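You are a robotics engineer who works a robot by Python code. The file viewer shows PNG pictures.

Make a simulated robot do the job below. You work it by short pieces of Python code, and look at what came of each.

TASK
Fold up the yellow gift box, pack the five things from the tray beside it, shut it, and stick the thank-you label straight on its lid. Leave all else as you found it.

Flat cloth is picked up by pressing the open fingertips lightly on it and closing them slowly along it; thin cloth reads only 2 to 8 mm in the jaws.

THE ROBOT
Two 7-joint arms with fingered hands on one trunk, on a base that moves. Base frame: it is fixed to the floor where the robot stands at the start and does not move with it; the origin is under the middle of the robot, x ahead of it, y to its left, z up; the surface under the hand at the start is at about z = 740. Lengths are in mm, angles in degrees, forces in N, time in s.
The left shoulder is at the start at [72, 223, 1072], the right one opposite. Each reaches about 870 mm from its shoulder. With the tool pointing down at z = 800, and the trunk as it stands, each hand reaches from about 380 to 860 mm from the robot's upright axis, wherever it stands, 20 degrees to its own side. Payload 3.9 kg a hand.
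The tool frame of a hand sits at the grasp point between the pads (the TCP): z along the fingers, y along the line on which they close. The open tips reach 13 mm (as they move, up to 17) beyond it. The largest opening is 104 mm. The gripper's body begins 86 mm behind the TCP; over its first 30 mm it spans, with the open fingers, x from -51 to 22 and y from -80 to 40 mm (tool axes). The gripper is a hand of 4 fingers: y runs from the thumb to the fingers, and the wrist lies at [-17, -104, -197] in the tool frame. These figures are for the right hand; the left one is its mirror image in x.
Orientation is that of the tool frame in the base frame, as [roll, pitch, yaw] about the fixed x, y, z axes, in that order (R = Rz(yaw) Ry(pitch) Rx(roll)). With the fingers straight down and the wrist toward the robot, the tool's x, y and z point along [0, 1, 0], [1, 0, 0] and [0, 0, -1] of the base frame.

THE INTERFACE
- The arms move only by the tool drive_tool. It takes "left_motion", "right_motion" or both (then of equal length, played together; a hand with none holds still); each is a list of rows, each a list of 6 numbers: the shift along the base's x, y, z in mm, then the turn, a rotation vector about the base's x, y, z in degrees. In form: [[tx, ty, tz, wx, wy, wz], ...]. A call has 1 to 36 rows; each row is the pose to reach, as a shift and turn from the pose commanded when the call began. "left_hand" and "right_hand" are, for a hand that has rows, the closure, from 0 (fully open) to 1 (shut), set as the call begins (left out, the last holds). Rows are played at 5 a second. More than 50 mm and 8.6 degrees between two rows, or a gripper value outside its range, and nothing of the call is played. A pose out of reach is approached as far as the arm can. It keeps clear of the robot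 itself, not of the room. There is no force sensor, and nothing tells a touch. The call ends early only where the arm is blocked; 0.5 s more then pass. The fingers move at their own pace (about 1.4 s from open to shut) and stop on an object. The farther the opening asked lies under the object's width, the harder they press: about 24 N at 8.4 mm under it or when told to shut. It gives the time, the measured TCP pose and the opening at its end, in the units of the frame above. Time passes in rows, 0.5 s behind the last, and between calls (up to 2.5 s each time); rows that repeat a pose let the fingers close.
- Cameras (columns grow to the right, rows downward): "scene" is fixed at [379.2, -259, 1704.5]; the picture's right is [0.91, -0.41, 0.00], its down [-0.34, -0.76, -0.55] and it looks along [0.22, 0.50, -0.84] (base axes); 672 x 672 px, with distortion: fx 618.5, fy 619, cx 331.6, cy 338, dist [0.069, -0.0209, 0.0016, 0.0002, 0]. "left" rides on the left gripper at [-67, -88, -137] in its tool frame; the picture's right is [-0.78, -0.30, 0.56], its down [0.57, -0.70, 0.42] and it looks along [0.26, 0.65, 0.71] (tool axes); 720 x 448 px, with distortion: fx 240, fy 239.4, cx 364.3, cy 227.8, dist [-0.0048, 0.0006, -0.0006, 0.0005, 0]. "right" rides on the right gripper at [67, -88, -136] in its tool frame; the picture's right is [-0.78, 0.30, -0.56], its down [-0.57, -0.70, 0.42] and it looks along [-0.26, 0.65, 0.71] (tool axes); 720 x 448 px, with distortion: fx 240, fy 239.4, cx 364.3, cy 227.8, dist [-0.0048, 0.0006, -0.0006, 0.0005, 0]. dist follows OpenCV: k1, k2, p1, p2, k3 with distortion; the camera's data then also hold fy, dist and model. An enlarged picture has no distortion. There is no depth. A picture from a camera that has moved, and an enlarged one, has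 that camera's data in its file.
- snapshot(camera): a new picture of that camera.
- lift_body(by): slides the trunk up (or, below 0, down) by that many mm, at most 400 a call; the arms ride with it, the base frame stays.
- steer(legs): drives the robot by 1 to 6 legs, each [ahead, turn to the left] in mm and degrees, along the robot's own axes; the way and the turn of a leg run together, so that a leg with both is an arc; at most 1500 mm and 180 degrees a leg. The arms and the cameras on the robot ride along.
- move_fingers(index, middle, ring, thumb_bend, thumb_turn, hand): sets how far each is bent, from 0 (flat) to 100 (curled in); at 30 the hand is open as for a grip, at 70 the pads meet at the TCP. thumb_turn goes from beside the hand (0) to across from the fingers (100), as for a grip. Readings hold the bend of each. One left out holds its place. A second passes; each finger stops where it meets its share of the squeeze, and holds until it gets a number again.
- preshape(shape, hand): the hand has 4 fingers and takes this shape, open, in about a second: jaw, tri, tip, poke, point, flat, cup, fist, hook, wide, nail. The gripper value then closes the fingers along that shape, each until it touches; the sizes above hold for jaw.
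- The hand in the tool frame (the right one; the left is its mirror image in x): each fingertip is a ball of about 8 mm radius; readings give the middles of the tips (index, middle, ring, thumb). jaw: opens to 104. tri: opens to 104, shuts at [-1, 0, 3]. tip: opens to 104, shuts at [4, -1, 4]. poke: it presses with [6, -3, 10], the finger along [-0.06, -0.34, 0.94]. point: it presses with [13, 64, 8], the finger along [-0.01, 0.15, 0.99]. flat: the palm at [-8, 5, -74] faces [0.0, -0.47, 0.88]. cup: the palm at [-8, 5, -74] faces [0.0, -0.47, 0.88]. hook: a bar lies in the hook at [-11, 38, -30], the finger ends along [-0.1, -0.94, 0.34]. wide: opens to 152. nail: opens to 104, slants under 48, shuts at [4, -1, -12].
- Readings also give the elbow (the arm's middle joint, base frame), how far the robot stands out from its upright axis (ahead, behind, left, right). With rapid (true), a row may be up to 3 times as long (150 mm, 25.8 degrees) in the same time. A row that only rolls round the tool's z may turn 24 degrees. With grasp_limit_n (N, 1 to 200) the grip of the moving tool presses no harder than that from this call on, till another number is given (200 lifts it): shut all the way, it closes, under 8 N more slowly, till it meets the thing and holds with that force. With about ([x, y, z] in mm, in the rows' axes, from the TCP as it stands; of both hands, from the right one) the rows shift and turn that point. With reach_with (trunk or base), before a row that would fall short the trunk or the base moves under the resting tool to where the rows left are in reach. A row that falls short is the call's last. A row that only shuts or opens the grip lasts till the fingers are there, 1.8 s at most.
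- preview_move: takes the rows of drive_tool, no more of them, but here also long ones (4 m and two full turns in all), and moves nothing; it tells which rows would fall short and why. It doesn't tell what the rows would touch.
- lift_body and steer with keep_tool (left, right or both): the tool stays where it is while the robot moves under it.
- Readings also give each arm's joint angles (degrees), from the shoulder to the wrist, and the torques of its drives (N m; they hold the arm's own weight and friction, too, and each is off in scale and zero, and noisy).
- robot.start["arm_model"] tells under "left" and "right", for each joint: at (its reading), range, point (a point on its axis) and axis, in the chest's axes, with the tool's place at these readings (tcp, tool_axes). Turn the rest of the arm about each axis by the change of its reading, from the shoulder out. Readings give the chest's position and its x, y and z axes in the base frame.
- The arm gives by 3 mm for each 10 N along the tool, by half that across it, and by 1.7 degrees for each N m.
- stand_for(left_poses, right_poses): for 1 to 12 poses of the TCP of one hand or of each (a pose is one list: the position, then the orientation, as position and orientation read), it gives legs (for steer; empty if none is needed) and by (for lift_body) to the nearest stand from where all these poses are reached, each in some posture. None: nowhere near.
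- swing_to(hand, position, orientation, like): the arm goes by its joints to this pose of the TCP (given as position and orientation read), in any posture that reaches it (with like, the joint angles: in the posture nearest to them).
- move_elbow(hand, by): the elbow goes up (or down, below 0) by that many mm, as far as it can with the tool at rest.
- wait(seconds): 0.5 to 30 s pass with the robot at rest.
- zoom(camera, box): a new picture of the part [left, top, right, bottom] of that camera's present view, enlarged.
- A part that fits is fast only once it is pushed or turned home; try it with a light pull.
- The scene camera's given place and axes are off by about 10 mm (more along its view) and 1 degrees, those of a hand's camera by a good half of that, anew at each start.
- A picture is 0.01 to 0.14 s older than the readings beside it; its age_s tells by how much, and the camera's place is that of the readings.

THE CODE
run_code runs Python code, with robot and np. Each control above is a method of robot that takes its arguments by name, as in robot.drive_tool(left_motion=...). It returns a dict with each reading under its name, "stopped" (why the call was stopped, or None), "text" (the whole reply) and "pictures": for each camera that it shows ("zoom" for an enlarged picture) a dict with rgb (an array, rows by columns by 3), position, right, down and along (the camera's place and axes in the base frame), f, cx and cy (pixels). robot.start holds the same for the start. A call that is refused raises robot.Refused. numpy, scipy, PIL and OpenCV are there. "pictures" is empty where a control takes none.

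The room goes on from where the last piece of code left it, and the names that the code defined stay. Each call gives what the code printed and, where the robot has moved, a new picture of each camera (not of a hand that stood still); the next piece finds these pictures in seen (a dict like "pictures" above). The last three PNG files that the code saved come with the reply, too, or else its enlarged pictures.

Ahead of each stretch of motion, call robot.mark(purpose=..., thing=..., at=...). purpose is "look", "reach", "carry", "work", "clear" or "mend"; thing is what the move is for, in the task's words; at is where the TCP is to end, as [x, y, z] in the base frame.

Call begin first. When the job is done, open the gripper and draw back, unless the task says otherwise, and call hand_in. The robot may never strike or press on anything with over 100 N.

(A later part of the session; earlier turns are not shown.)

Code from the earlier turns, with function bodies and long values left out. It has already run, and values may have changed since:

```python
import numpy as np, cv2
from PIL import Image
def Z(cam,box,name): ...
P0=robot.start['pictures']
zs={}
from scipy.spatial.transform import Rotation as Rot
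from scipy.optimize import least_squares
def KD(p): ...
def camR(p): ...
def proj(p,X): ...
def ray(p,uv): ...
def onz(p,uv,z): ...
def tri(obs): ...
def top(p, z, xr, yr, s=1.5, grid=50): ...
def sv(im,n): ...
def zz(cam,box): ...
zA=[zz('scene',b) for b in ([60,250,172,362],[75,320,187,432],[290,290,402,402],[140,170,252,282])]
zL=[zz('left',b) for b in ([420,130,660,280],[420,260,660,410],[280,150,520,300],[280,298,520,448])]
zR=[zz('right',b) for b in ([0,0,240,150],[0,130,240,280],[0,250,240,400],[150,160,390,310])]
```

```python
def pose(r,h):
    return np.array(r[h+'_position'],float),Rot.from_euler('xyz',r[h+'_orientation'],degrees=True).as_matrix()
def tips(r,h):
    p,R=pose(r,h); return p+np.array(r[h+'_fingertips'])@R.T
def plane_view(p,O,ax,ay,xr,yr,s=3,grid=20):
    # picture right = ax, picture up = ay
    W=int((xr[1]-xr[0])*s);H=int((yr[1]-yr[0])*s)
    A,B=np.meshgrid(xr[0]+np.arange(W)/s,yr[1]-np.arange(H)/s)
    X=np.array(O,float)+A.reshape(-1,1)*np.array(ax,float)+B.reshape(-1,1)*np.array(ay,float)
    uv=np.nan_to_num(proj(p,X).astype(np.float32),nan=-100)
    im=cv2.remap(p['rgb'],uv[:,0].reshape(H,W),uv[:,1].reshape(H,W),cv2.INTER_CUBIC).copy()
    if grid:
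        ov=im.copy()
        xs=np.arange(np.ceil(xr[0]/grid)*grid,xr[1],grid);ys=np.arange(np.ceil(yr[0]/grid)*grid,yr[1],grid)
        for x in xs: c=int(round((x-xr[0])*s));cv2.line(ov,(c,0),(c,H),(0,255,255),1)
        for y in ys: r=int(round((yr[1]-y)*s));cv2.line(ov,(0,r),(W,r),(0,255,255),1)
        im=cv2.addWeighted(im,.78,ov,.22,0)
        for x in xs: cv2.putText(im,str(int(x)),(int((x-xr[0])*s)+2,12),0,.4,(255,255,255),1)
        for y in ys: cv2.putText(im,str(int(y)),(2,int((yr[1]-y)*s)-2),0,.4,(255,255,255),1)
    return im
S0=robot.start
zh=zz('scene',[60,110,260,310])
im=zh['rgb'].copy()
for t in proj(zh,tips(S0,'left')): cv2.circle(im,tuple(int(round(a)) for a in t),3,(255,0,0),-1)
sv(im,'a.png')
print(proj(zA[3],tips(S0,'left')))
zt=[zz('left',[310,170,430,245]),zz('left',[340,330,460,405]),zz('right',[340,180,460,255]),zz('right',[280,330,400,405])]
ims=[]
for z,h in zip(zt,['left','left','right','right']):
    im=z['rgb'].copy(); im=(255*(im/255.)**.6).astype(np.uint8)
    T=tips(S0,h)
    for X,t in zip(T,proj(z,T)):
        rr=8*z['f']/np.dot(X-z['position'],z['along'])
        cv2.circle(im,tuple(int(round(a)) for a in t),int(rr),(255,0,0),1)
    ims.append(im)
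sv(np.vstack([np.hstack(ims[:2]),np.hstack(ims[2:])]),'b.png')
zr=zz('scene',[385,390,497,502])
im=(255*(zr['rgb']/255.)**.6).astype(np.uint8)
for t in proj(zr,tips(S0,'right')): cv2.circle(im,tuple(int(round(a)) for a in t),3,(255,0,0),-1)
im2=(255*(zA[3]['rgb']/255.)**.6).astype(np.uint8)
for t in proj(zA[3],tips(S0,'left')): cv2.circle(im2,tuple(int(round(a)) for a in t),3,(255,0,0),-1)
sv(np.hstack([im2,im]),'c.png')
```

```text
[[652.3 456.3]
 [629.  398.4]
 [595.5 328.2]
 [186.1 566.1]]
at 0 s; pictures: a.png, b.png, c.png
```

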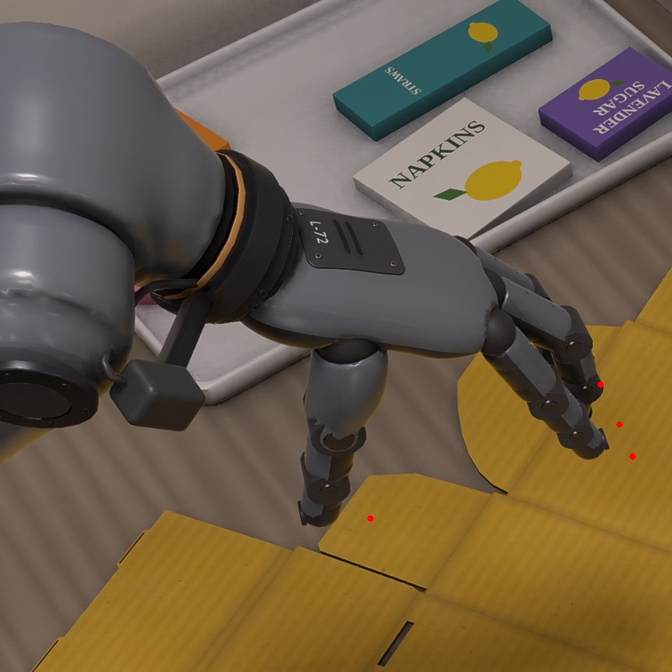

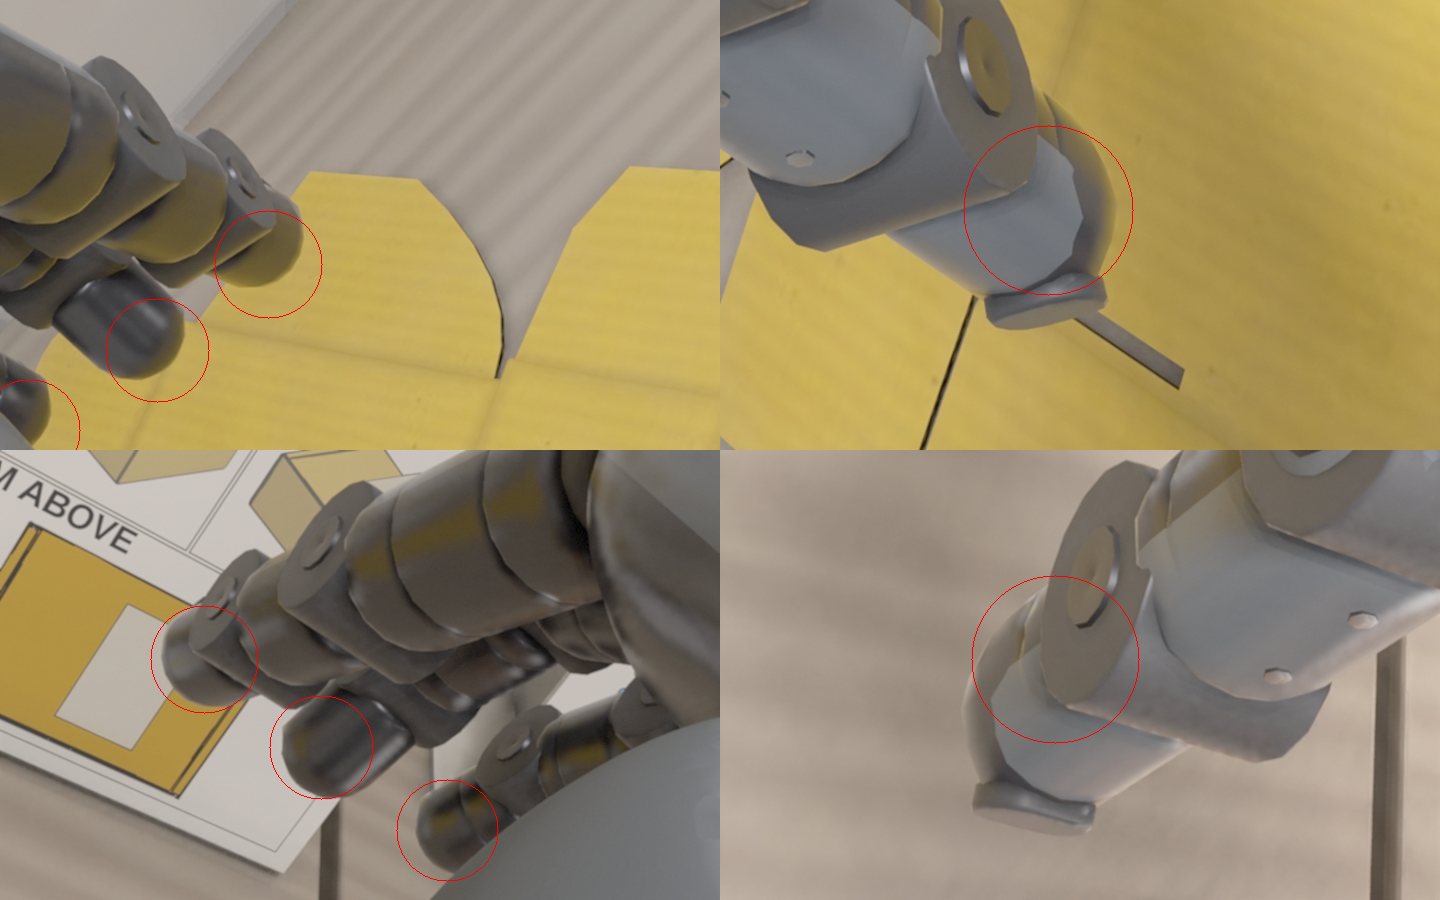

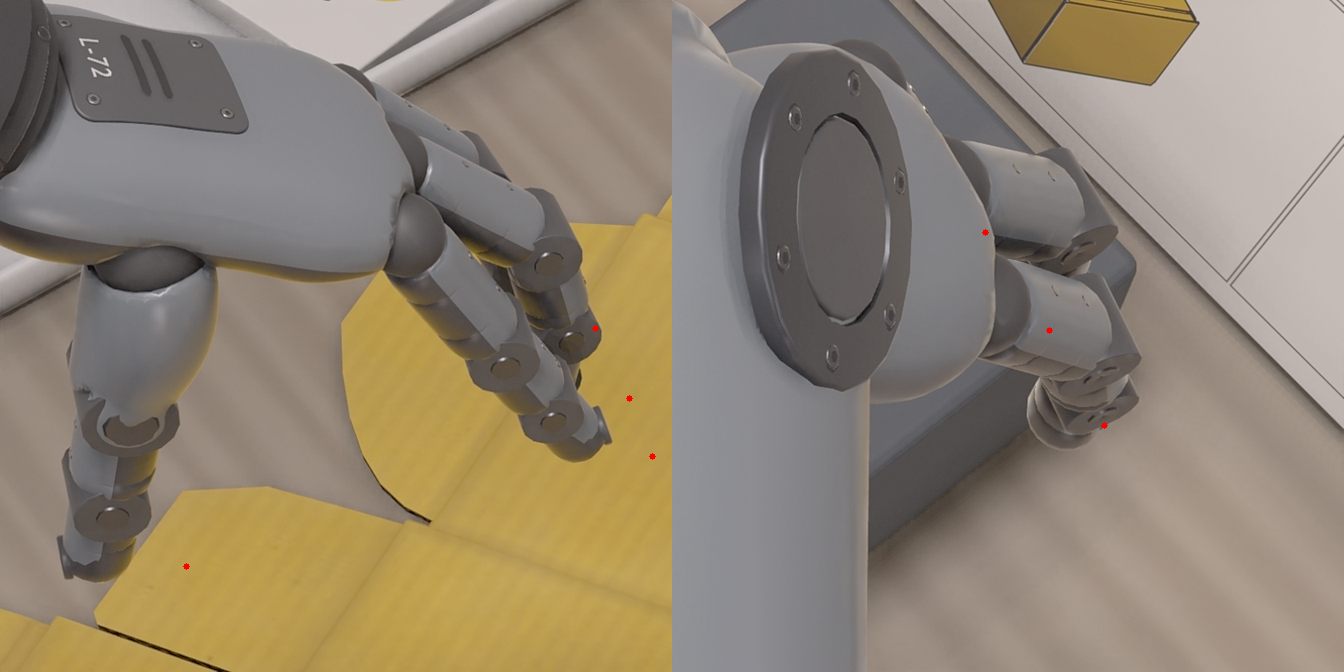

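```python
CAL={'scene':np.zeros(6),'left':np.zeros(6),'right':np.zeros(6)}
def fix(p,cam,c=None):
    c=CAL[cam] if c is None else c
    R=camR(p); q=dict(p); R2=Rot.from_rotvec(np.radians(c[:3])).as_matrix()@R
    q['right'],q['down'],q['along']=R2; q['position']=np.array(p['position'])+c[3:]@R
    return q
OBS=[];KN=[];ZP={}
def ob(cam,p,off=(0,0),s=1.5,**k):
    for n,uv in k.items(): OBS.append((cam,p,n,np.array(uv,float)-off,s))
def kn(cam,p,X,uv,s): KN.append((cam,p,np.array(X,float),np.array(uv,float),s))
ob('scene',zA[0],LiB=(298,72),LiF=(27,411),LsF=(247,520),LsB=(531,137),sLF1=(588,473),sLF2=(599,477),sLF3=(541,559),sLF4=(529,555))
ob('scene',zA[1],(672,0),eLF1=(864,120),eLF2=(738,273),eLF3=(783,337),fwL=(918,409),nL=(1243,541),nR=(1310,571))
ob('scene',zA[2],(0,672),eRB3=(300,757),eRB2=(357,816),RsB=(312,977),RiB=(568,1091),card=(598,1057),sRB1=(22,942),sRB2=(10,938))
ob('scene',zs['z3'],dR1=(558,348),dR2=(518,428))
ob('scene',zA[3],eLB2=(183,491),eLB3=(269,487),dL1=(342,323))
ob('left',zL[0],RiB=(129,79),RiF=(421,62),RsB=(79,194),RsF=(407,209),eRF1=(421,229),eRF2=(594,239),eRF3=(632,297),fwR=(638,421),sRB1=(73,326),sRB2=(70,333),card=(109,72))
ob('left',zL[1],(720,0),nR=(1322,329),nL=(1313,398))
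ob('left',zL[2],(0,450),eRB2=(406,593),eRB3=(377,622),dR2=(301,600),dR1=(244,596))
ob('left',zL[3],(720,450),sLF2=(1240,802),sLF3=(1322,857),sLF4=(1319,868),sLF1=(1237,812),eLB2=(897,760),LsB=(973,860))
ob('right',zR[0],dR1=(254,153),dR2=(250,229),eRB3=(200,331),eRB2=(276,364))
ob('right',zR[1],(720,0),RsB=(1026,85),RsF=(1018,418),RiB=(1259,116),RiF=(1282,374),card=(1267,95))
ob('right',zR[2],(0,450),eRF1=(258,532),eRF2=(252,679),eRF3=(137,741))
TL=tips(S0,'left');TR=tips(S0,'right')
kn('scene',zA[3],TL[0],(577,432),4);kn('scene',zA[3],TL[3],(102,550),4);kn('scene',zr,TR[0],(388,418),4)
kn('left',zt[0],TL[0],(256,240),6);kn('left',zt[0],TL[1],(136,333),6)
kn('right',zt[2],TR[0],(207,210),6);kn('right',zt[2],TR[1],(329,302),6);kn('right',zt[2],TR[2],(460,378),8)
for n in ['sLF1','sLF2','sLF3','sLF4','sRB1','sRB2']: ZP[n]=('base',0.3)
ZP['card']=('base',3)
def BA(verbose=True,names=None):
    global PTS,ZB
    names=sorted({o[2] for o in OBS}); cnt={n:sum(o[2]==n for o in OBS) for n in names}
    names=[n for n in names if cnt[n]>1]
    X0=[tri([(fix(o[1],o[0]),o[3]) for o in OBS if o[2]==n])[0] for n in names]
    idx={n:i for i,n in enumerate(names)}
    cams=['scene','left','right']
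    def res(x,lab=False):
        C={c:x[6*i:6*i+6] for i,c in enumerate(cams)}; zb=x[18]; X=x[19:].reshape(-1,3); r=[];L=[];cache={}
        def F(p,c):
            if id(p) not in cache: cache[id(p)]=fix(p,c,C[c])
            return cache[id(p)]
        for c,p,n,uv,s in OBS:
            if n in idx: r+=list((proj(F(p,c),X[idx[n]])[0]-uv)/s);L+=[(c,n)]*2
        for c,p,Xk,uv,s in KN: r+=list((proj(F(p,c),Xk)[0]-uv)/s);L+=[(c,'kn')]*2
        for n,(k,s) in ZP.items():
            if n in idx: r.append((X[idx[n],2]-zb)/s);L.append(('z',n))
        r+=list(C['scene']/[1,1,1,10,10,15])+list(C['left']/[.6,.6,.6,4,4,6])+list(C['right']/[.6,.6,.6,4,4,6])+[(zb-743)/8]
        return (np.array(r),L) if lab else np.array(r)
    x0=np.r_[CAL['scene'],CAL['left'],CAL['right'],743,np.ravel(X0)]
    s=least_squares(res,x0,loss='soft_l1',x_scale='jac',max_nfev=40)
    for i,c in enumerate(cams): CAL[c]=s.x[6*i:6*i+6]
    ZB=s.x[18]; PTS={n:s.x[19+3*i:22+3*i] for n,i in idx.items()}
    r,L=res(s.x,True)
    if verbose:
        print({c:np.round(v,2).tolist() for c,v in CAL.items()},'zb',ZB,'rms',np.sqrt(np.mean(r**2)))
        print([(l,round(a,1)) for l,a in zip(L,r) if abs(a)>2])
        sd=np.sqrt(np.diag(np.linalg.inv(s.jac.T@s.jac))); print('sd',sd[:19])
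BA()
for n,X in PTS.items(): print(n,X)
```

```text
{'scene': [0.97, -1.03, -1.0, -12.02, -14.85, 46.39], 'left': [-0.86, -0.42, 0.15, 1.55, 5.51, 1.08], 'right': [0.92, 0.11, -0.39, -1.6, -4.29, -1.85]} zb 763.5404697637236 rms 3.3641721032047176
[(('scene', 'kn'), np.float64(5.0)), (('scene', 'kn'), np.float64(-8.4)), (('scene', 'kn'), np.float64(-38.3))]
sd [0.5 0.4 0.3 7.4 7.9 6.9 0.5 0.5 0.3 2.1 2.  2.  0.6 0.4 0.3 2.1 2.4 3.2 5.2]
LsB [391.3 570.2 765. ]
RiB [697.3 218.7 767. ]
RiF [593.7 125.4 765.5]
RsB [649.  284.7 765. ]
RsF [534.8 182.  763.5]
card [709.6 224.1 768.7]
dR1 [779.3 428.4 765.2]
dR2 [739.6 392.5 765.4]
eLB2 [442.1 605.1 761.2]
eRB2 [685.6 330.4 765.5]
eRB3 [679.4 355.8 766.3]
eRF1 [523.2 185.3 763.6]
eRF2 [483.6 149.7 763.8]
eRF3 [458.7 159.7 763.9]
nL [341.7 284.9 763.6]
nR [355.3 269.  763.1]
sLF1 [370.7 444.5 763.5]
sLF2 [373.2 441.7 763.5]
sLF3 [349.9 421.6 763.5]
sLF4 [347.4 424.4 763.5]
sRB1 [578.1 332.4 763.6]
sRB2 [575.5 335.4 763.5]
at 0 s; pictures: none, as the robot has not moved
```

```python
KN[2]=('scene',zr,TR[2],np.array((388,418.)),4)
for c in CAL: CAL[c]=np.zeros(6)
BA()
for n,X in PTS.items(): print(n,X)
```

```text
{'scene': [0.05, -0.1, -0.67, 11.23, 3.36, 24.41], 'left': [-0.04, 0.2, 0.18, 2.99, 2.29, -0.02], 'right': [0.13, -0.17, -0.32, -1.04, -0.86, 2.18]} zb 754.7737507181324 rms 0.5567043960524679
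[(('scene', 'kn'), np.float64(3.2))]
sd [0.3 0.3 0.2 5.7 4.8 4.1 0.3 0.4 0.2 1.7 1.5 1.6 0.4 0.4 0.2 1.8 1.5 2.7 3.6]
LsB [387.6 572.4 767. ]
RiB [708.2 220.8 754.2]
RiF [601.1 124.3 754.6]
RsB [657.4 288.1 753.4]
RsF [540.4 181.4 752.9]
card [720.9 226.5 756.1]
dR1 [791.1 438.5 753.7]
dR2 [750.4 401.  753.8]
eLB2 [439.1 611.2 761. ]
eRB2 [694.7 335.8 754.2]
eRB3 [688.3 362.  754.9]
eRF1 [528.4 184.5 753.1]
eRF2 [488.3 147.7 753.5]
eRF3 [462.8 157.5 753.6]
nL [340.4 284.1 752.4]
nR [354.7 267.9 751.6]
sLF1 [368.2 449.5 754.8]
sLF2 [370.8 446.6 754.8]
sLF3 [347.1 425.4 754.8]
sLF4 [344.4 428.3 754.8]
sRB1 [583.3 335.4 754.7]
sRB2 [580.7 338.4 754.7]
at 0 s; pictures: none, as the robot has not moved
```

```python
sc=fix(zs['z1'],'scene')
a=np.radians(41.8);U=np.array([np.cos(a),np.sin(a),0]);V=np.array([-np.sin(a),np.cos(a),0]);Zv=np.array([0,0,1.])
O=np.array([463,392,754.])
sv(plane_view(sc,O,-V,U,(-320,320),(-220,440),s=2,grid=20),'a.png')
p,R=pose(S0,'left')
zhf=fix(zh,'scene');zhf['rgb']=(255*(zh['rgb']/255.)**.7).astype(np.uint8)
sv(plane_view(zhf,p+R[:,0]*-15,R[:,1],-R[:,2],(-200,100),(-40,260),s=3.5,grid=20),'b.png')
sv(top(fix(P0['scene'],'scene'),752,(0,1100),(-400,1200),0.85),'c.png')
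```

```text
at 0 s; pictures: a.png, b.png, c.png
```

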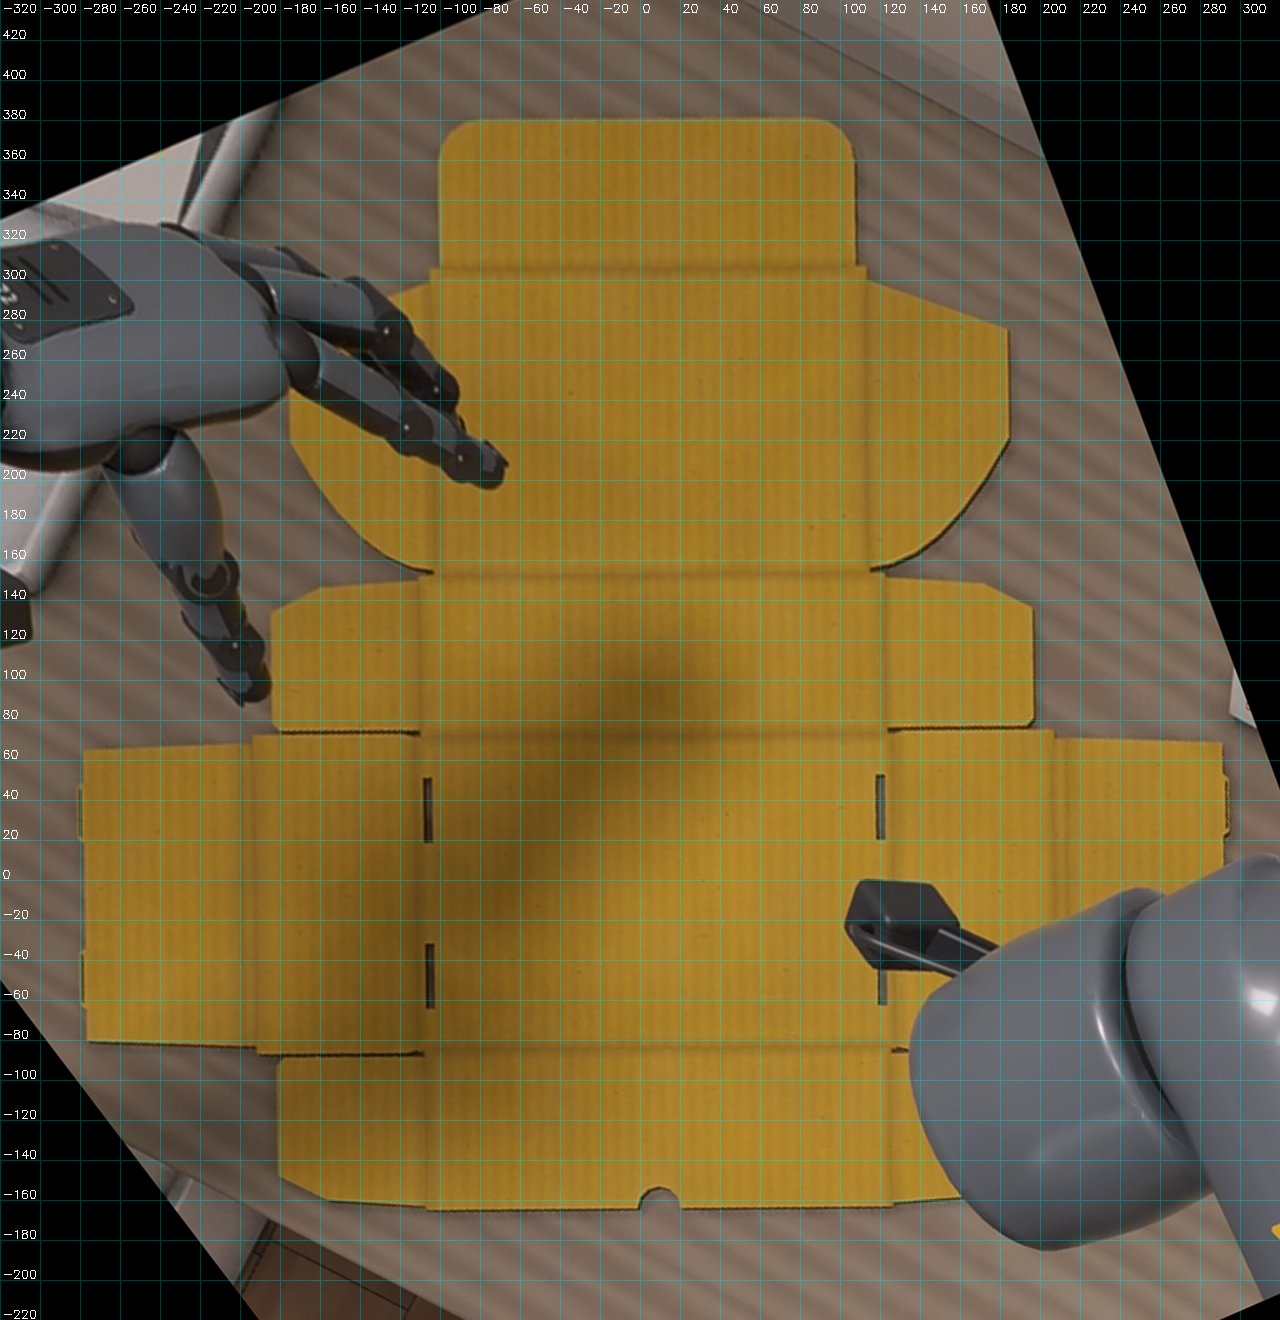

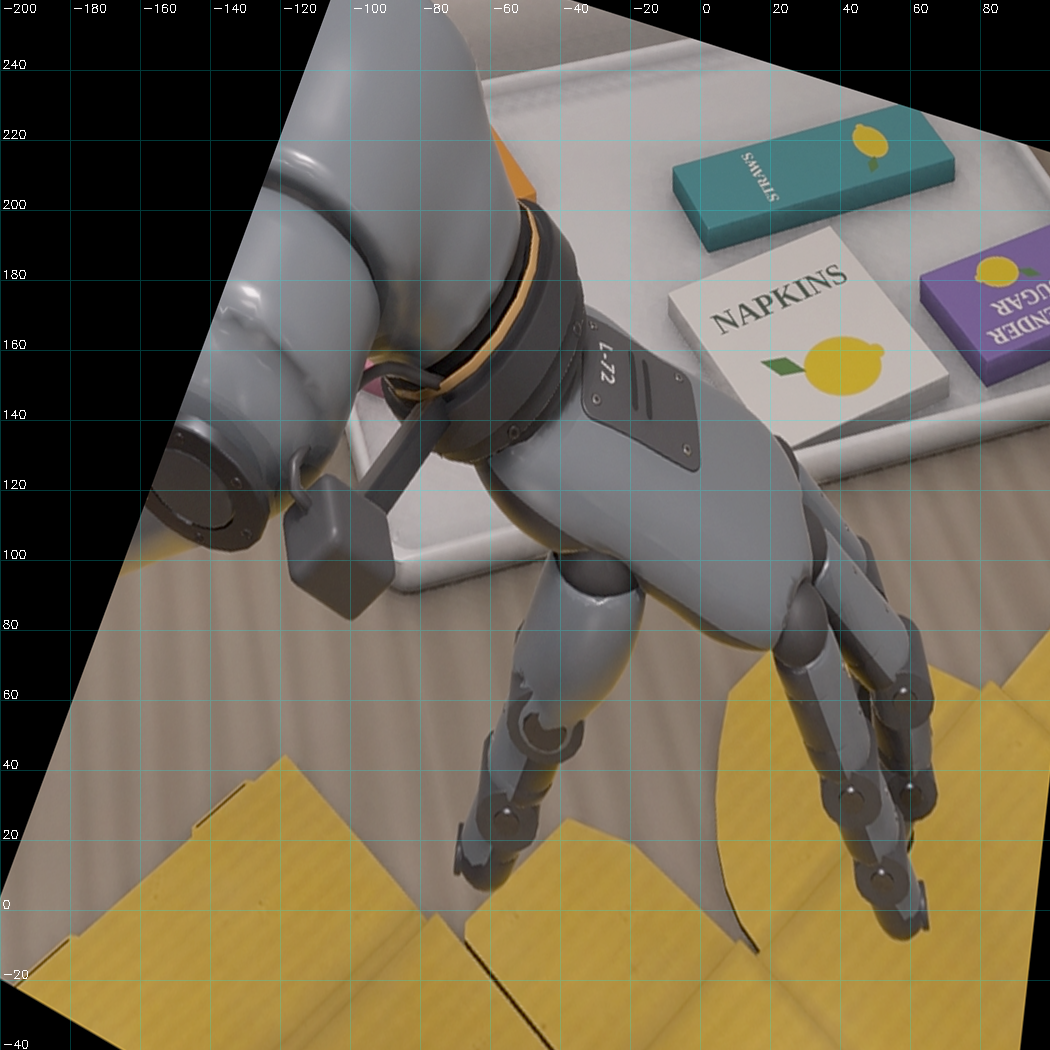

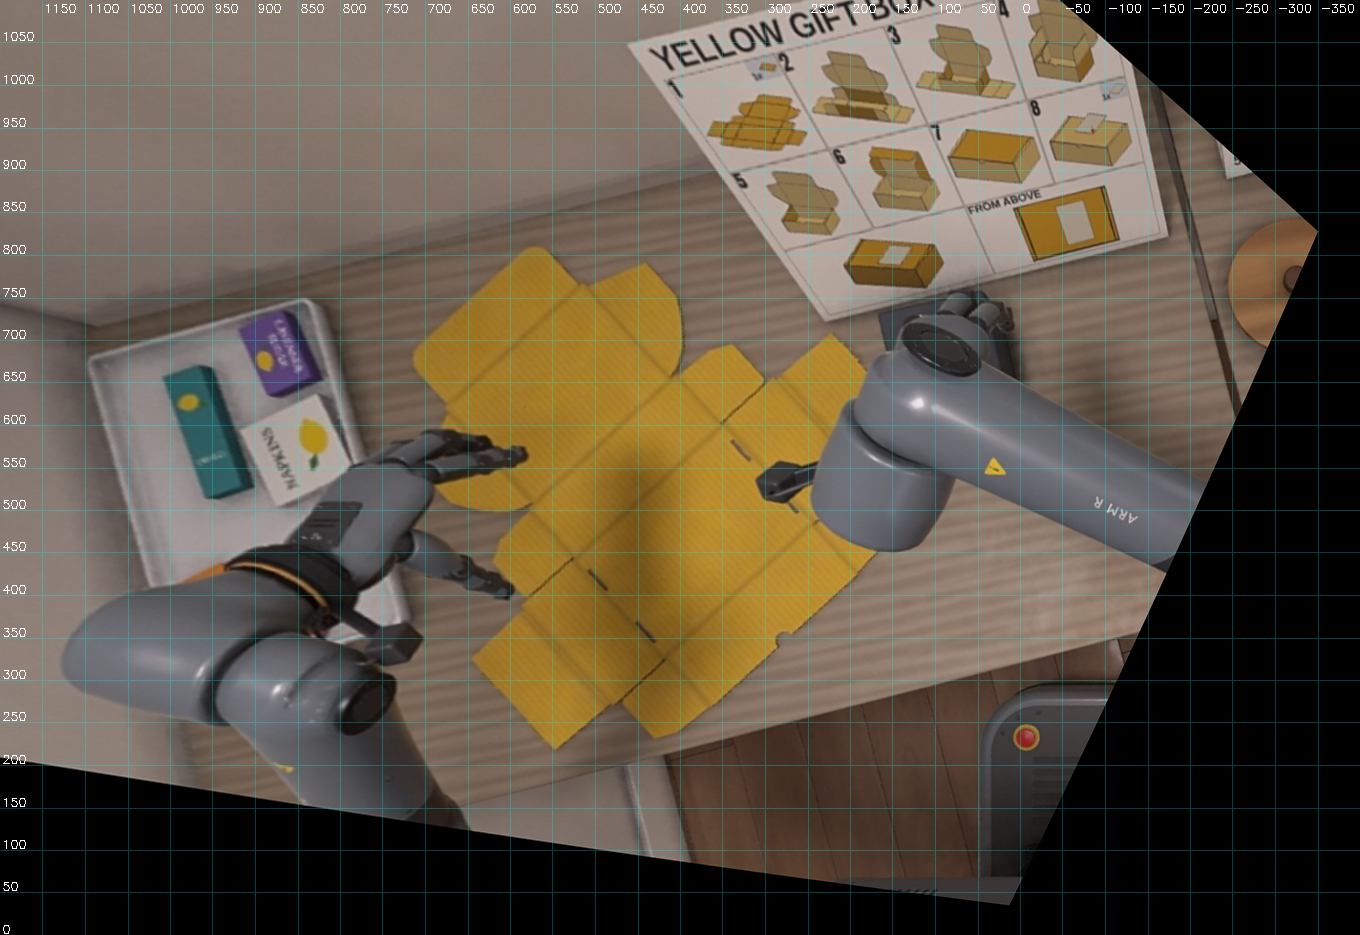

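```python
def gam(im,g=.7): return (255*(im/255.)**g).astype(np.uint8)
zq=[zz('right',b) for b in ([120,200,240,275],[30,30,150,105],[30,300,150,375],[0,345,120,420])]
sv(np.vstack([np.hstack([z['rgb'] for z in zq[:2]]),np.hstack([z['rgb'] for z in zq[2:]])]),'a.png')
zq2=[zz('left',b) for b in ([580,350,700,425],[570,195,690,270],[280,320,400,395],[600,270,720,345])]
sv(np.vstack([np.hstack([z['rgb'] for z in zq2[:2]]),np.hstack([z['rgb'] for z in zq2[2:]])]),'b.png')
zq3=[zz('scene',b) for b in ([150,385,206,441],[55,290,111,346],[320,250,376,306],[215,205,255,245])]
sv(gam(np.vstack([np.hstack([z['rgb'] for z in zq3[:2]]),np.hstack([z['rgb'] for z in zq3[2:]])])),'c.png')
```

```text
at 0 s; pictures: a.png, b.png, c.png
```

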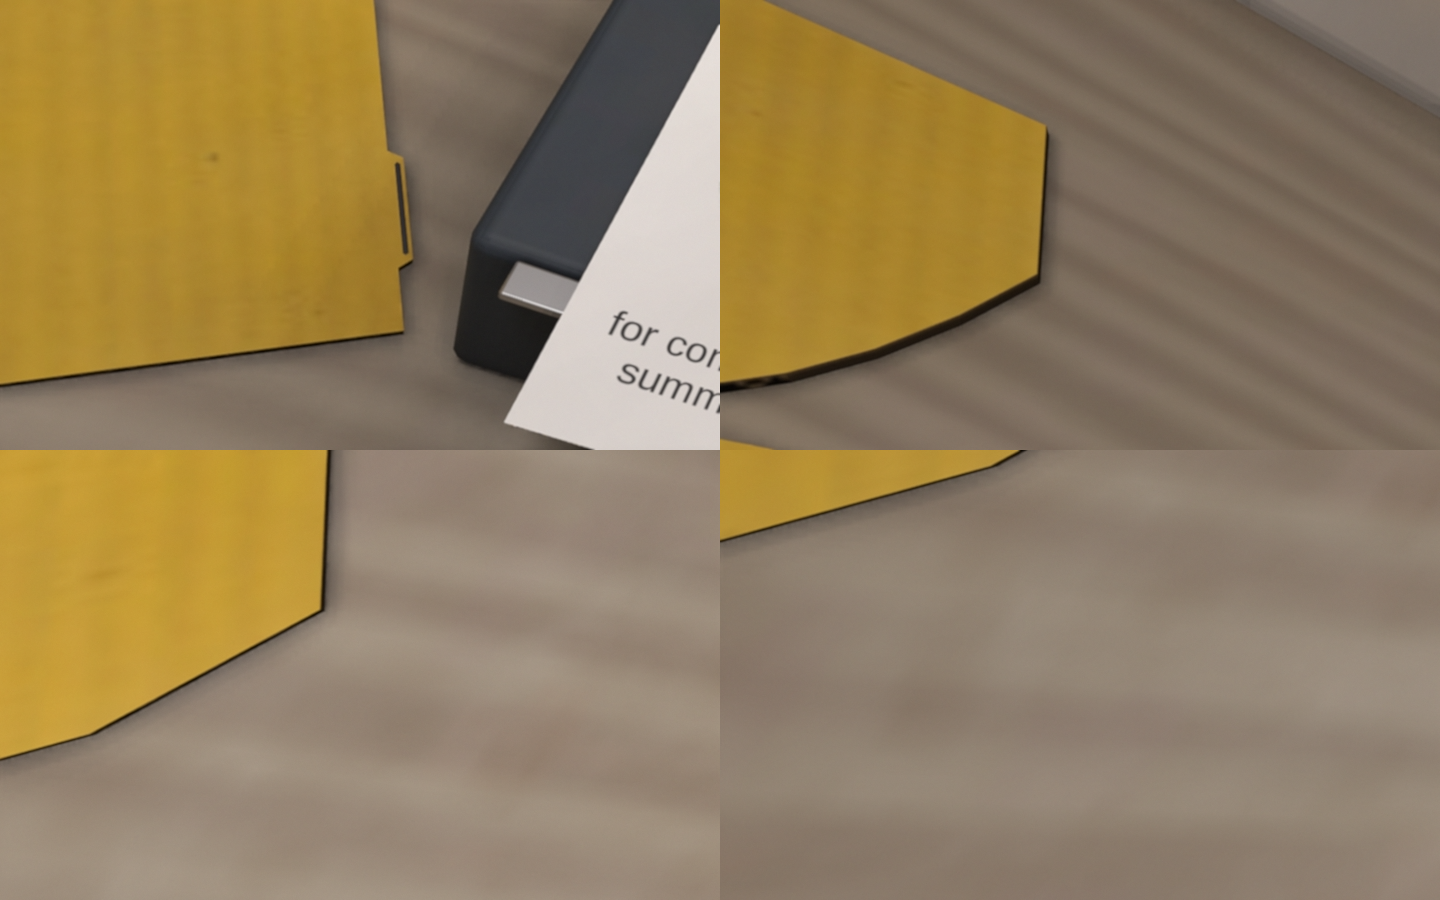

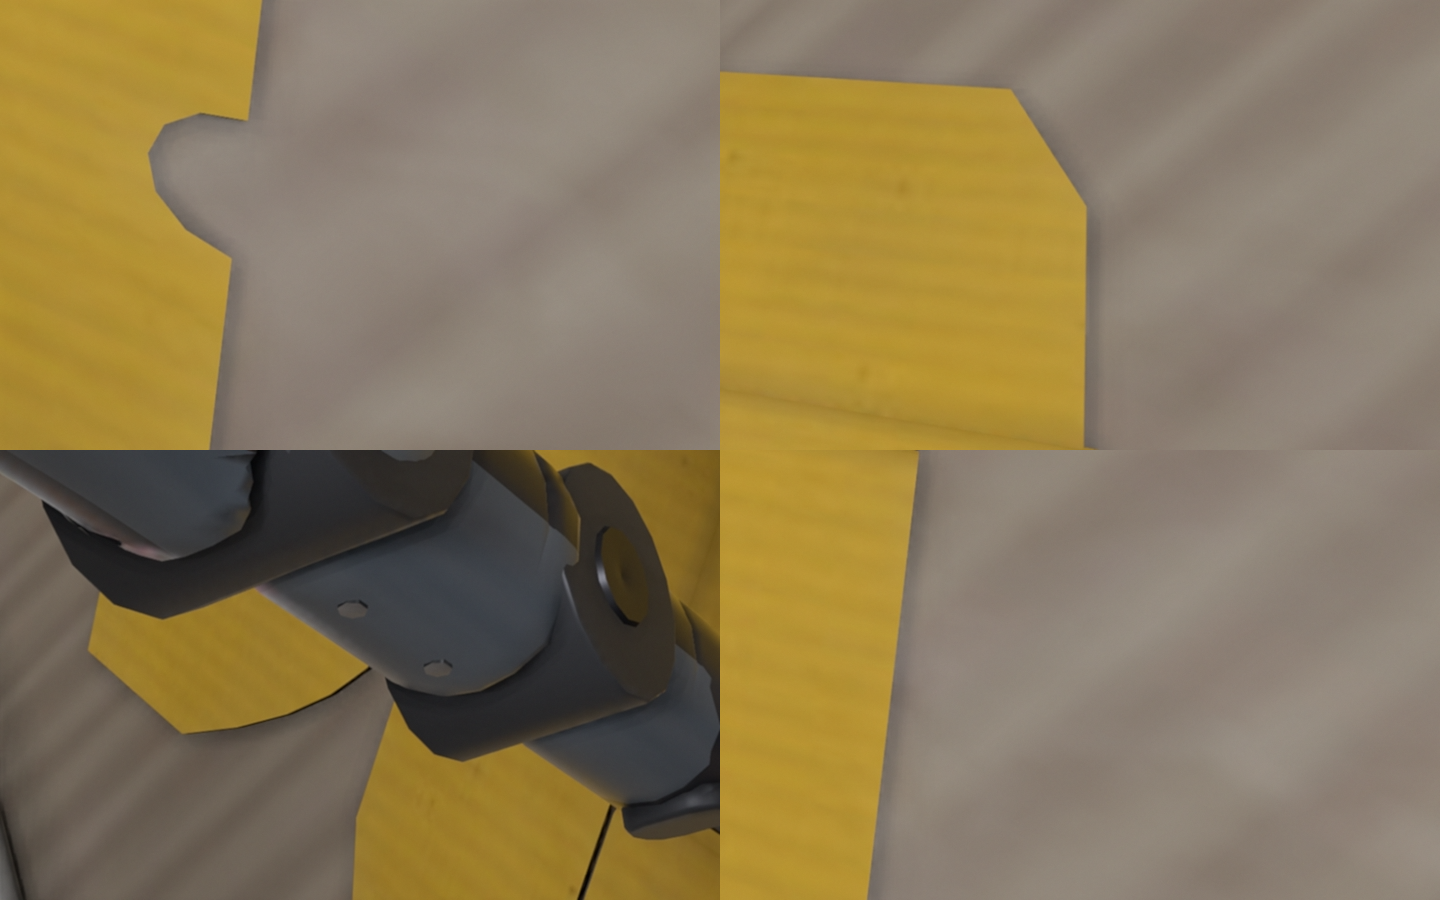

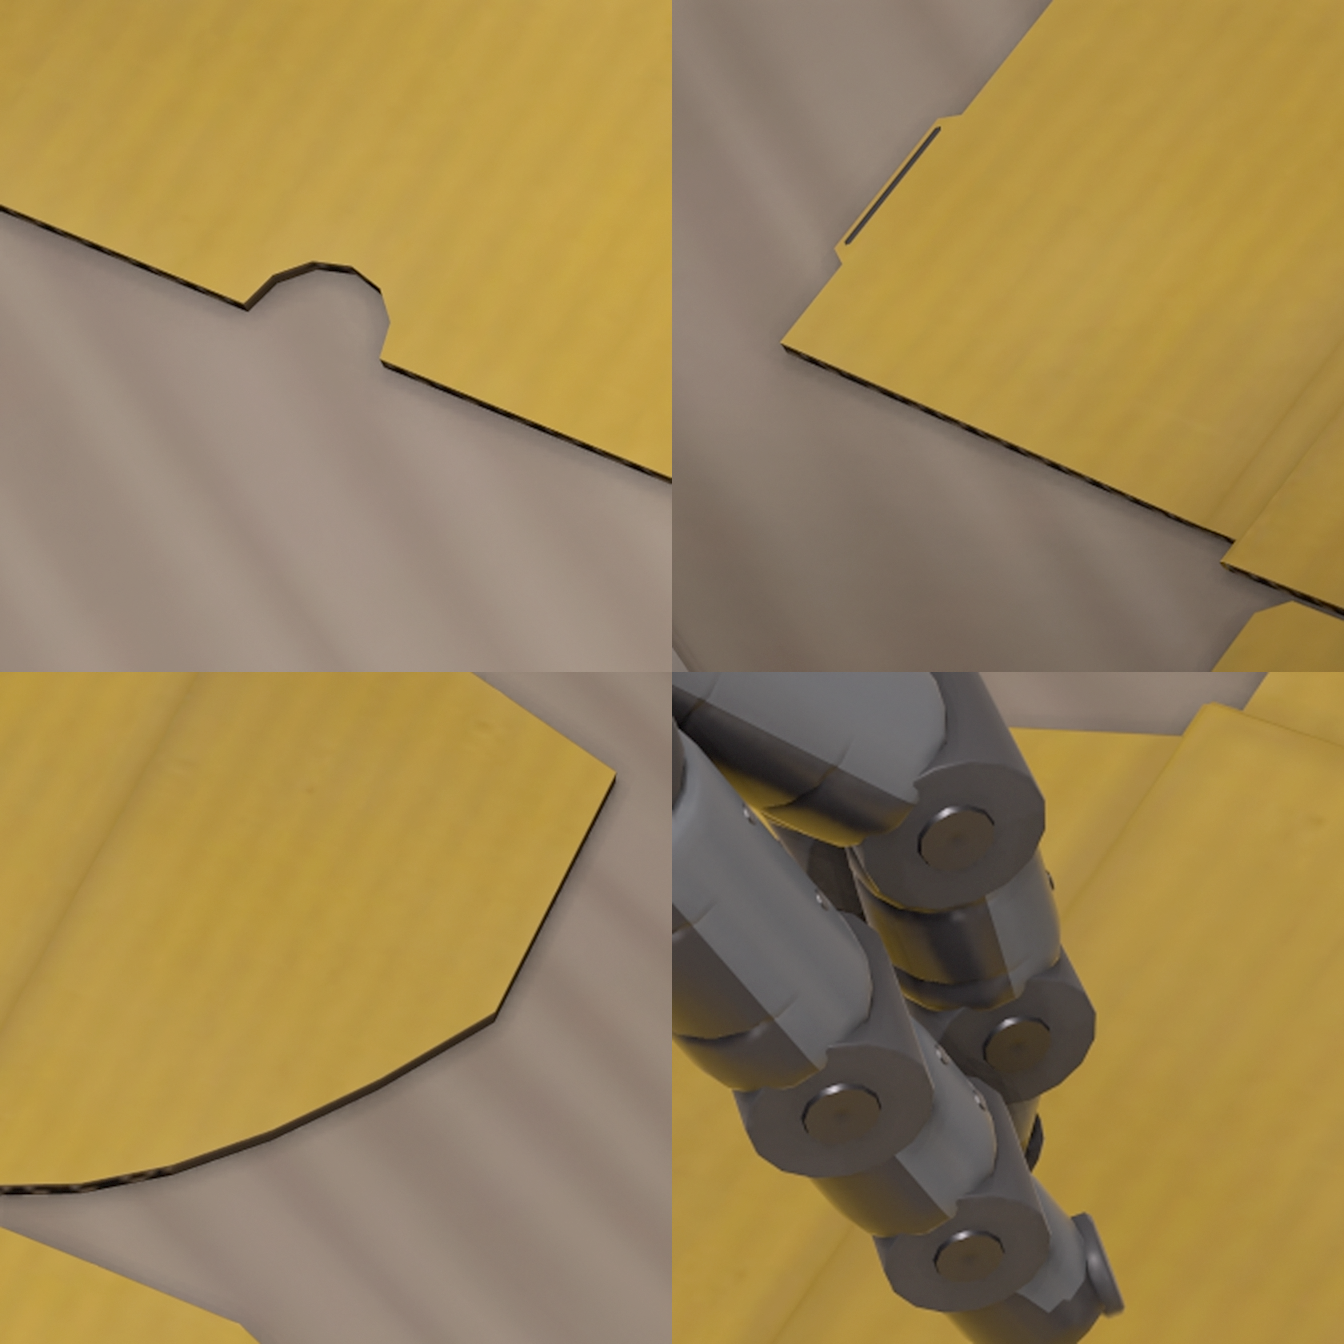

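```python
from scipy.spatial.transform import Slerp
AM=S0['arm_model']
def rv(a,d): return Rot.from_rotvec(np.array(a,float)/np.linalg.norm(a)*np.radians(d)).as_matrix()
def fk(h,q):
    m=AM[h];R=np.eye(3);t=np.zeros(3);pts=[];axs=[]
    for i in range(7):
        p=np.array(m['point'][i]);a=np.array(m['axis'][i])
        pts.append(R@p+t);axs.append(R@a)
        Ri=rv(a,q[i]-m['at'][i]); t=R@(p-Ri@p)+t; R=R@Ri
    return R@np.array(m['tcp'])+t,R@np.array(m['tool_axes']).T,np.array(pts),np.array(axs)
def ik(h,p,R,chest,head,q0,w=0.02):
    C=rv([0,0,1],head);pc=C.T@(p-chest);Rc=C.T@R;rg=np.array(AM[h]['range'])
    def f(q):
        a,b,_,_=fk(h,q)
        return np.r_[a-pc,300*Rot.from_matrix(b@Rc.T).as_rotvec(),w*(q-q0)]
    s=least_squares(f,np.clip(q0,rg[:,0]+3,rg[:,1]-3),bounds=(rg[:,0]+2,rg[:,1]-2))
    return s.x,np.linalg.norm(s.fun[:6])
# tool orientation: heading of tool y (base deg), tilt>0: fingertips point ahead (wrist low), lean about tool's heading
def ori(head,tilt=0,lean=0):
    R0=np.array([[0,1,0],[1,0,0],[0,0,-1.]]).T
    return rv([0,0,1],head)@rv([1,0,0],lean)@rv([0,1,0],-tilt)@R0
def eul(R): return Rot.from_matrix(R).as_euler('xyz',degrees=True).tolist()
BO=np.array([463,392,754.])-7.5*V-5.5*U; BA_=42.3
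def setB(o,a):
    global BO,BA_,U,V,BM
    BO=np.array(o,float);BA_=a;U=np.array([np.cos(np.radians(a)),np.sin(np.radians(a)),0]);V=np.array([-U[1],U[0],0]);BM=np.c_[U,V,Zv]
setB(BO,BA_)
def B(u,v,z): return BO+u*U+v*V+z*Zv
def toB(X): return (np.array(X)-BO)@BM
print(BO)
qL=np.array(S0['left_joint angles']);qR=np.array(S0['right_joint angles'])
for cz in (1072,1172):
  ch=np.array([0,0,cz])
  for nm,h,p,R in [('hold','left',B(30,30,10),ori(42-60)),('hold2','left',B(30,30,10),ori(42-90)),('front','right',B(-165,-50,10),ori(42,25)),('back','right',B(110,-190,10),ori(42+90,25)),('back2','right',B(110,-100,10),ori(42+90,25)),('wing','right',B(0,-285,10),ori(42+90,25)),('wingL','left',B(0,285,10),ori(42-90,25)),('wingF','right',B(-80,-260,10),ori(42+20,25))]:
    q,e=ik(h,p,R,ch,42,qL if h=='left' else qR); print(cz,nm,q,round(e,1),'elbow',fk(h,q)[2][3])
```

```text
[463.9 382.7 754. ]
1072 hold [ 41.2  17.7 -30.7  85.5  49.  -73.9 -17.5] 0.0 elbow [ 293.1  268.5 -190.7]
1072 hold2 [ 49.9  12.8 -24.2  69.   63.8 -85.7 -53.3] 0.0 elbow [ 322.8  236.7 -160. ]
1072 front [  99.2   42.7 -116.9  135.7 -162.    89.9  -46.1] 0.0 elbow [ 361.2 -303.    81.5]
1072 back [  77.5   29.1 -119.4    7.5 -162.   -87.4 -107.7] 43.7 elbow [ 368.2 -273.6  -47.5]
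1072 back2 [  79.5   21.8 -118.8    7.5 -162.   -82.1 -104.1] 29.6 elbow [ 372.8 -235.5  -48.9]
1072 wing [  78.4   48.5 -122.7   28.9 -162.   -91.2 -117.5] 0.1 elbow [ 341.4 -361.6  -11.2]
1072 wingL [  37.3   27.8   10.    62.2   83.9 -105.5  -81.8] 0.0 elbow [ 277.2  338.7 -177. ]
1072 wingF [   9.2   94.6  -32.5  118.  -157.4   10.6 -115.2] 0.0 elbow [ 110.4 -511.1   12.4]
1172 hold [ 36.8  13.3 -32.8  74.1  46.4 -63.1 -25.5] 0.0 elbow [ 274.4  251.3 -212. ]
1172 hold2 [ 48.    7.9 -25.3  54.4  61.4 -76.3 -64.6] 0.0 elbow [ 313.7  214.6 -172.8]
1172 front [  97.2   18.4 -132.   119.4 -162.    88.6  -26.1] 0.0 elbow [ 380.  -196.1   33.3]
1172 back [  70.4   26.1 -118.8    7.5 -162.   -80.2 -114.6] 70.5 elbow [ 357.3 -270.   -87.1]
1172 back2 [  72.1   19.1 -118.4    7.5 -162.   -75.1 -111.3] 57.3 elbow [ 360.9 -233.4  -89. ]
1172 wing [  64.2   35.1 -118.6    7.5 -162.   -93.6 -121.3] 20.5 elbow [ 337.  -321.3 -100. ]
1172 wingL [  44.3   25.8    7.    35.1   78.5  -99.  -102. ] 0.1 elbow [ 304.7  320.2 -155.7]
1172 wingF [   2.8   75.4  -32.5  103.8 -155.3    5.5 -136. ] 0.0 elbow [ 104.  -498.5  -87.1]
at 0 s; pictures: none, as the robot has not moved
```

```python
def sols(h,p,R,ch,head,n=14,seed=0):
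    rg=np.array(AM[h]['range']);rs=np.random.RandomState(seed);out=[]
    C=rv([0,0,1],head);pc=C.T@(p-ch);Rc=C.T@R
    for flip in (0,1):
        q0=np.array([35,40,0,80,50,-70,10.]) if not flip else np.array([35,40,0,80,-120,70,-130.])
        for k in range(2):
            qq=q0.copy()
            if k: qq[6]=-qq[6] if flip else 120
            q,e=ik(h,p,R,ch,head,qq)
            if e<2 and not any(np.abs(q-o).max()<8 for o in out): out.append(q)
    return out
ch=np.array([0,0,1072])
for nm,h,p,R in [('front0','right',B(-165,-50,10),ori(42,25)),('front20','right',B(-165,-50,10),ori(62,25)),('front top','right',B(-50,-50,70),ori(62,10)),('back thumb','right',B(120,-190,10),ori(42+70,25)),('back up','right',B(120,-190,10),ori(42-110,-60)),('back up flat','right',B(120,-190,10),ori(42-110,-115)),('wing','right',B(0,-285,10),ori(42+70,25)),('wingF','right',B(-80,-260,10),ori(42+20,25))]:
    for q in sols(h,p,R,ch,42): print(nm,q,'elbow',fk(h,q)[2][3]+[0,0,1072])
```

```text
front0 [-10.   28.2 -51.1 130.8 -42.2 -66.7  60.8] elbow [  34.7 -339.   807.7]
front0 [ 16.8  50.4 -71.3 133.7 -31.8 -80.9  87.1] elbow [ 159.5 -423.5  879.9]
front0 [  99.2   42.7 -116.9  135.7 -162.    89.9  -46.2] elbow [ 361.2 -303.1 1153.5]
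front20 [-21.2  21.9 -38.1 136.3 -17.4 -47.7  24. ] elbow [ -20.3 -310.5  808.9]
front20 [  7.2  60.1 -59.5 136.3 -26.5 -52.3  75.7] elbow [ 116.  -459.8  909.2]
front20 [ -27.2    7.7  -11.3  135.6 -160.6   47.9  163.2] elbow [ -43.7 -250.3  804.3]
front top [ 18.9  27.5 -32.  123.9  14.1 -78.5  29.9] elbow [ 193.4 -335.2  831.9]
front top [ 35.   54.  -50.7 126.7  24.1 -66.3  55. ] elbow [ 237.7 -426.1  939.5]
front top [  30.8   47.4  -27.6  115.  -141.7   68.9 -150.6] elbow [ 234.4 -411.1  916.3]
back thumb [ 56.7  24.6   5.3  32.7  77.8 -81.2 -82.6] elbow [ 342.6 -297.9  966.3]
back thumb [  66.7   34.5 -114.8   15.2   22.    72.    68.4] elbow [ 344.8 -313.5  983.6]
back up [ 48.5  15.5   4.7  56.2  34.4 -95.6 115.3] elbow [ 321.5 -265.5  915.3]
back up [ 47.3  26.8 -13.6  59.6  54.1 -89.8 123. ] elbow [ 315.  -312.   925.6]
back up [  50.2   29.1   -3.5   39.3 -130.2   86.6  -77.1] elbow [ 322.2 -323.3  944.8]
back up [ 75.3  -3.9  81.2  41.9 -39.3 -89.3  87.5] elbow [ 362.1 -165.4 1000.3]
wing [ 25.6  31.8  13.5  75.3  85.5 -91.7 -70.5] elbow [ 224.8 -369.2  869.9]
wing [  83.8   66.9 -119.8   59.9 -162.   -62.7 -113.8] elbow [ 294.1 -423.4 1114.4]
wing [ 27.9  33.   13.7  51.3 -94.8  91.   87.9] elbow [ 234.1 -372.5  879.3]
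wingF [-15.7  31.3   0.5 127.4  39.2 -45.5  -7.3] elbow [  17.2 -372.5  828. ]
wingF [-13.2  75.8 -22.5 120.4  -1.9 -14.1  66.2] elbow [  55.2 -501.1  988.5]
wingF [  -1.6   88.9  -21.8  113.1 -131.6    8.3 -147.1] elbow [  94.  -512.3 1054.7]
wingF [ -12.5   21.6   17.2  110.9 -119.5   51.6  140.4] elbow [  31.1 -337.4  807.5]
at 0 s; pictures: none, as the robot has not moved
```

```python
LOG=[]
def brief(r):
    s='t=%.1f stopped=%s base=%s chest=%s\n'%(r['time_s'],r['stopped'],r.get('robot x, y, heading'),r.get('chest position'))
    for h in ('left','right'):
        p,R=pose(r,h)
        s+=' %s B%s w=%s bend=%s q=%s elbow=%s\n'%(h,toB(p),r[h+'_width'],r[h+'_bend'],np.round(r[h+'_joint angles']).astype(int).tolist(),r[h+'_elbow'])
    print(s,end='')
robot.mark(purpose='reach',thing='yellow gift box',at=[442,364,1005])
r=robot.steer(legs=[[0,42]]);LOG.append(r)
print(r['text'])
```

```text
time_s: 2.8
left_position: [82.5, 599.6, 987.4]
left_orientation: [-180.0, 0.0, 131.9]
left_width: 104.1
left_shape: jaw
left_bend: [30.0, 30.0, 30.0, 30.0, 98.0]
left_fingertips: [[-11.5, 59.0, 2.4], [11.1, 60.6, 4.0], [34.7, 60.2, 0.5], [0.1, -59.9, 0.3]]
left_joint angles: [4.5, 59.8, 26.2, 132.8, 64.1, -100.0, 26.5]
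left_joint torques: [7.54, 10.67, 6.54, 1.82, -0.89, 0.58, 0.08]
left_elbow: [-236.0, 429.6, 943.1]
right_position: [442.5, 365.0, 1006.0]
right_orientation: [-180.0, 0.0, 132.0]
right_width: 103.7
right_shape: jaw
right_bend: [30.0, 30.0, 30.0, 30.0, 98.0]
right_fingertips: [[12.1, 58.9, 2.9], [-11.7, 60.6, 4.4], [-34.5, 60.1, 0.0], [0.1, -59.7, 0.8]]
right_joint angles: [79.6, 47.3, -47.0, 96.3, -120.5, 94.5, -123.0]
right_joint torques: [18.19, 5.53, 9.28, -0.01, 0.04, -0.59, 0.13]
right_elbow: [490.1, -23.0, 1098.4]
trunk travel left (down, up): [-525.0, 415.0]
robot x, y, heading: [0.7, 6.5, 41.8]
stands out: [650.0, 244.0, 557.0, 422.0]
chest position: [-0.3, 0.5, 1071.9]
chest axes: [[0.7432, 0.669, -0.0002], [-0.669, 0.7432, -0.0001], [0.0001, 0.0002, 1.0]]
at 3 s; pictures: scene, right, left
```

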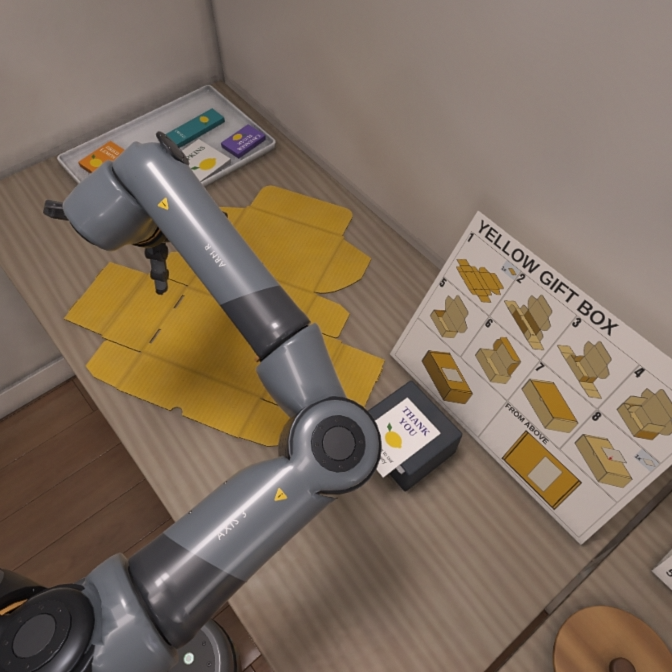

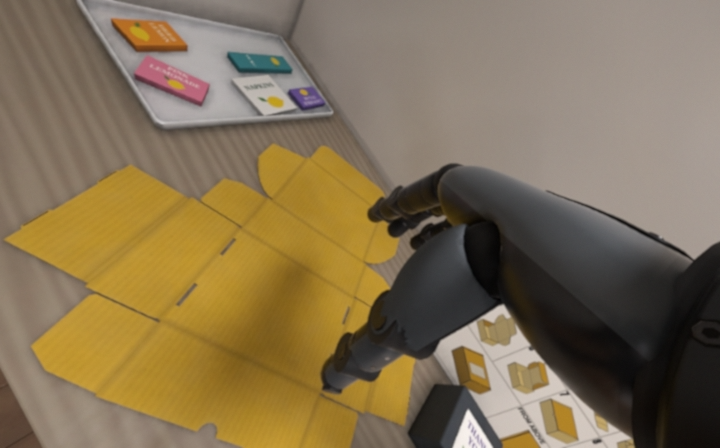

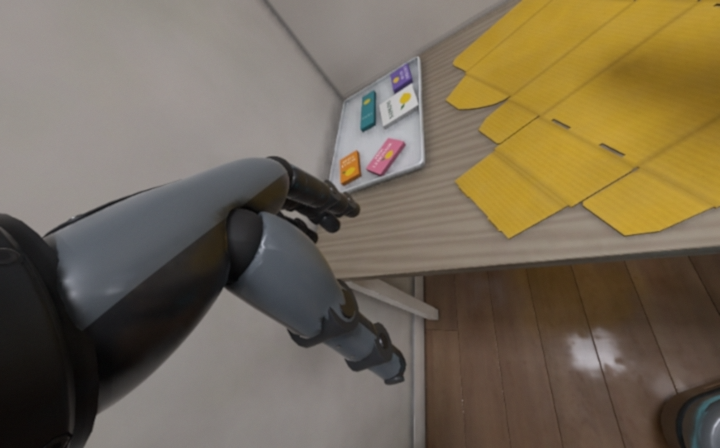

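```python
def quad(cam,boxes,name,g=1):
    z=[zz(cam,b) for b in boxes]
    ims=[gam(a['rgb'],g) if g!=1 else a['rgb'] for a in z]
    if len(ims)==4: sv(np.vstack([np.hstack(ims[:2]),np.hstack(ims[2:])]),name)
    else: sv(np.hstack(ims),name)
    return z
P1=dict(seen)
zR1=quad('right',([0,150,240,300],[10,290,250,440],[180,130,420,280],[100,0,340,150]),'a.png')
zL1=quad('left',([440,110,680,260],[430,10,670,160],[320,50,440,125],[320,120,440,195]),'b.png')
zS1=quad('scene',([55,85,225,255],[355,370,477,492]),'c.png')
```

```text
at 3 s; pictures: a.png, b.png, c.png
```

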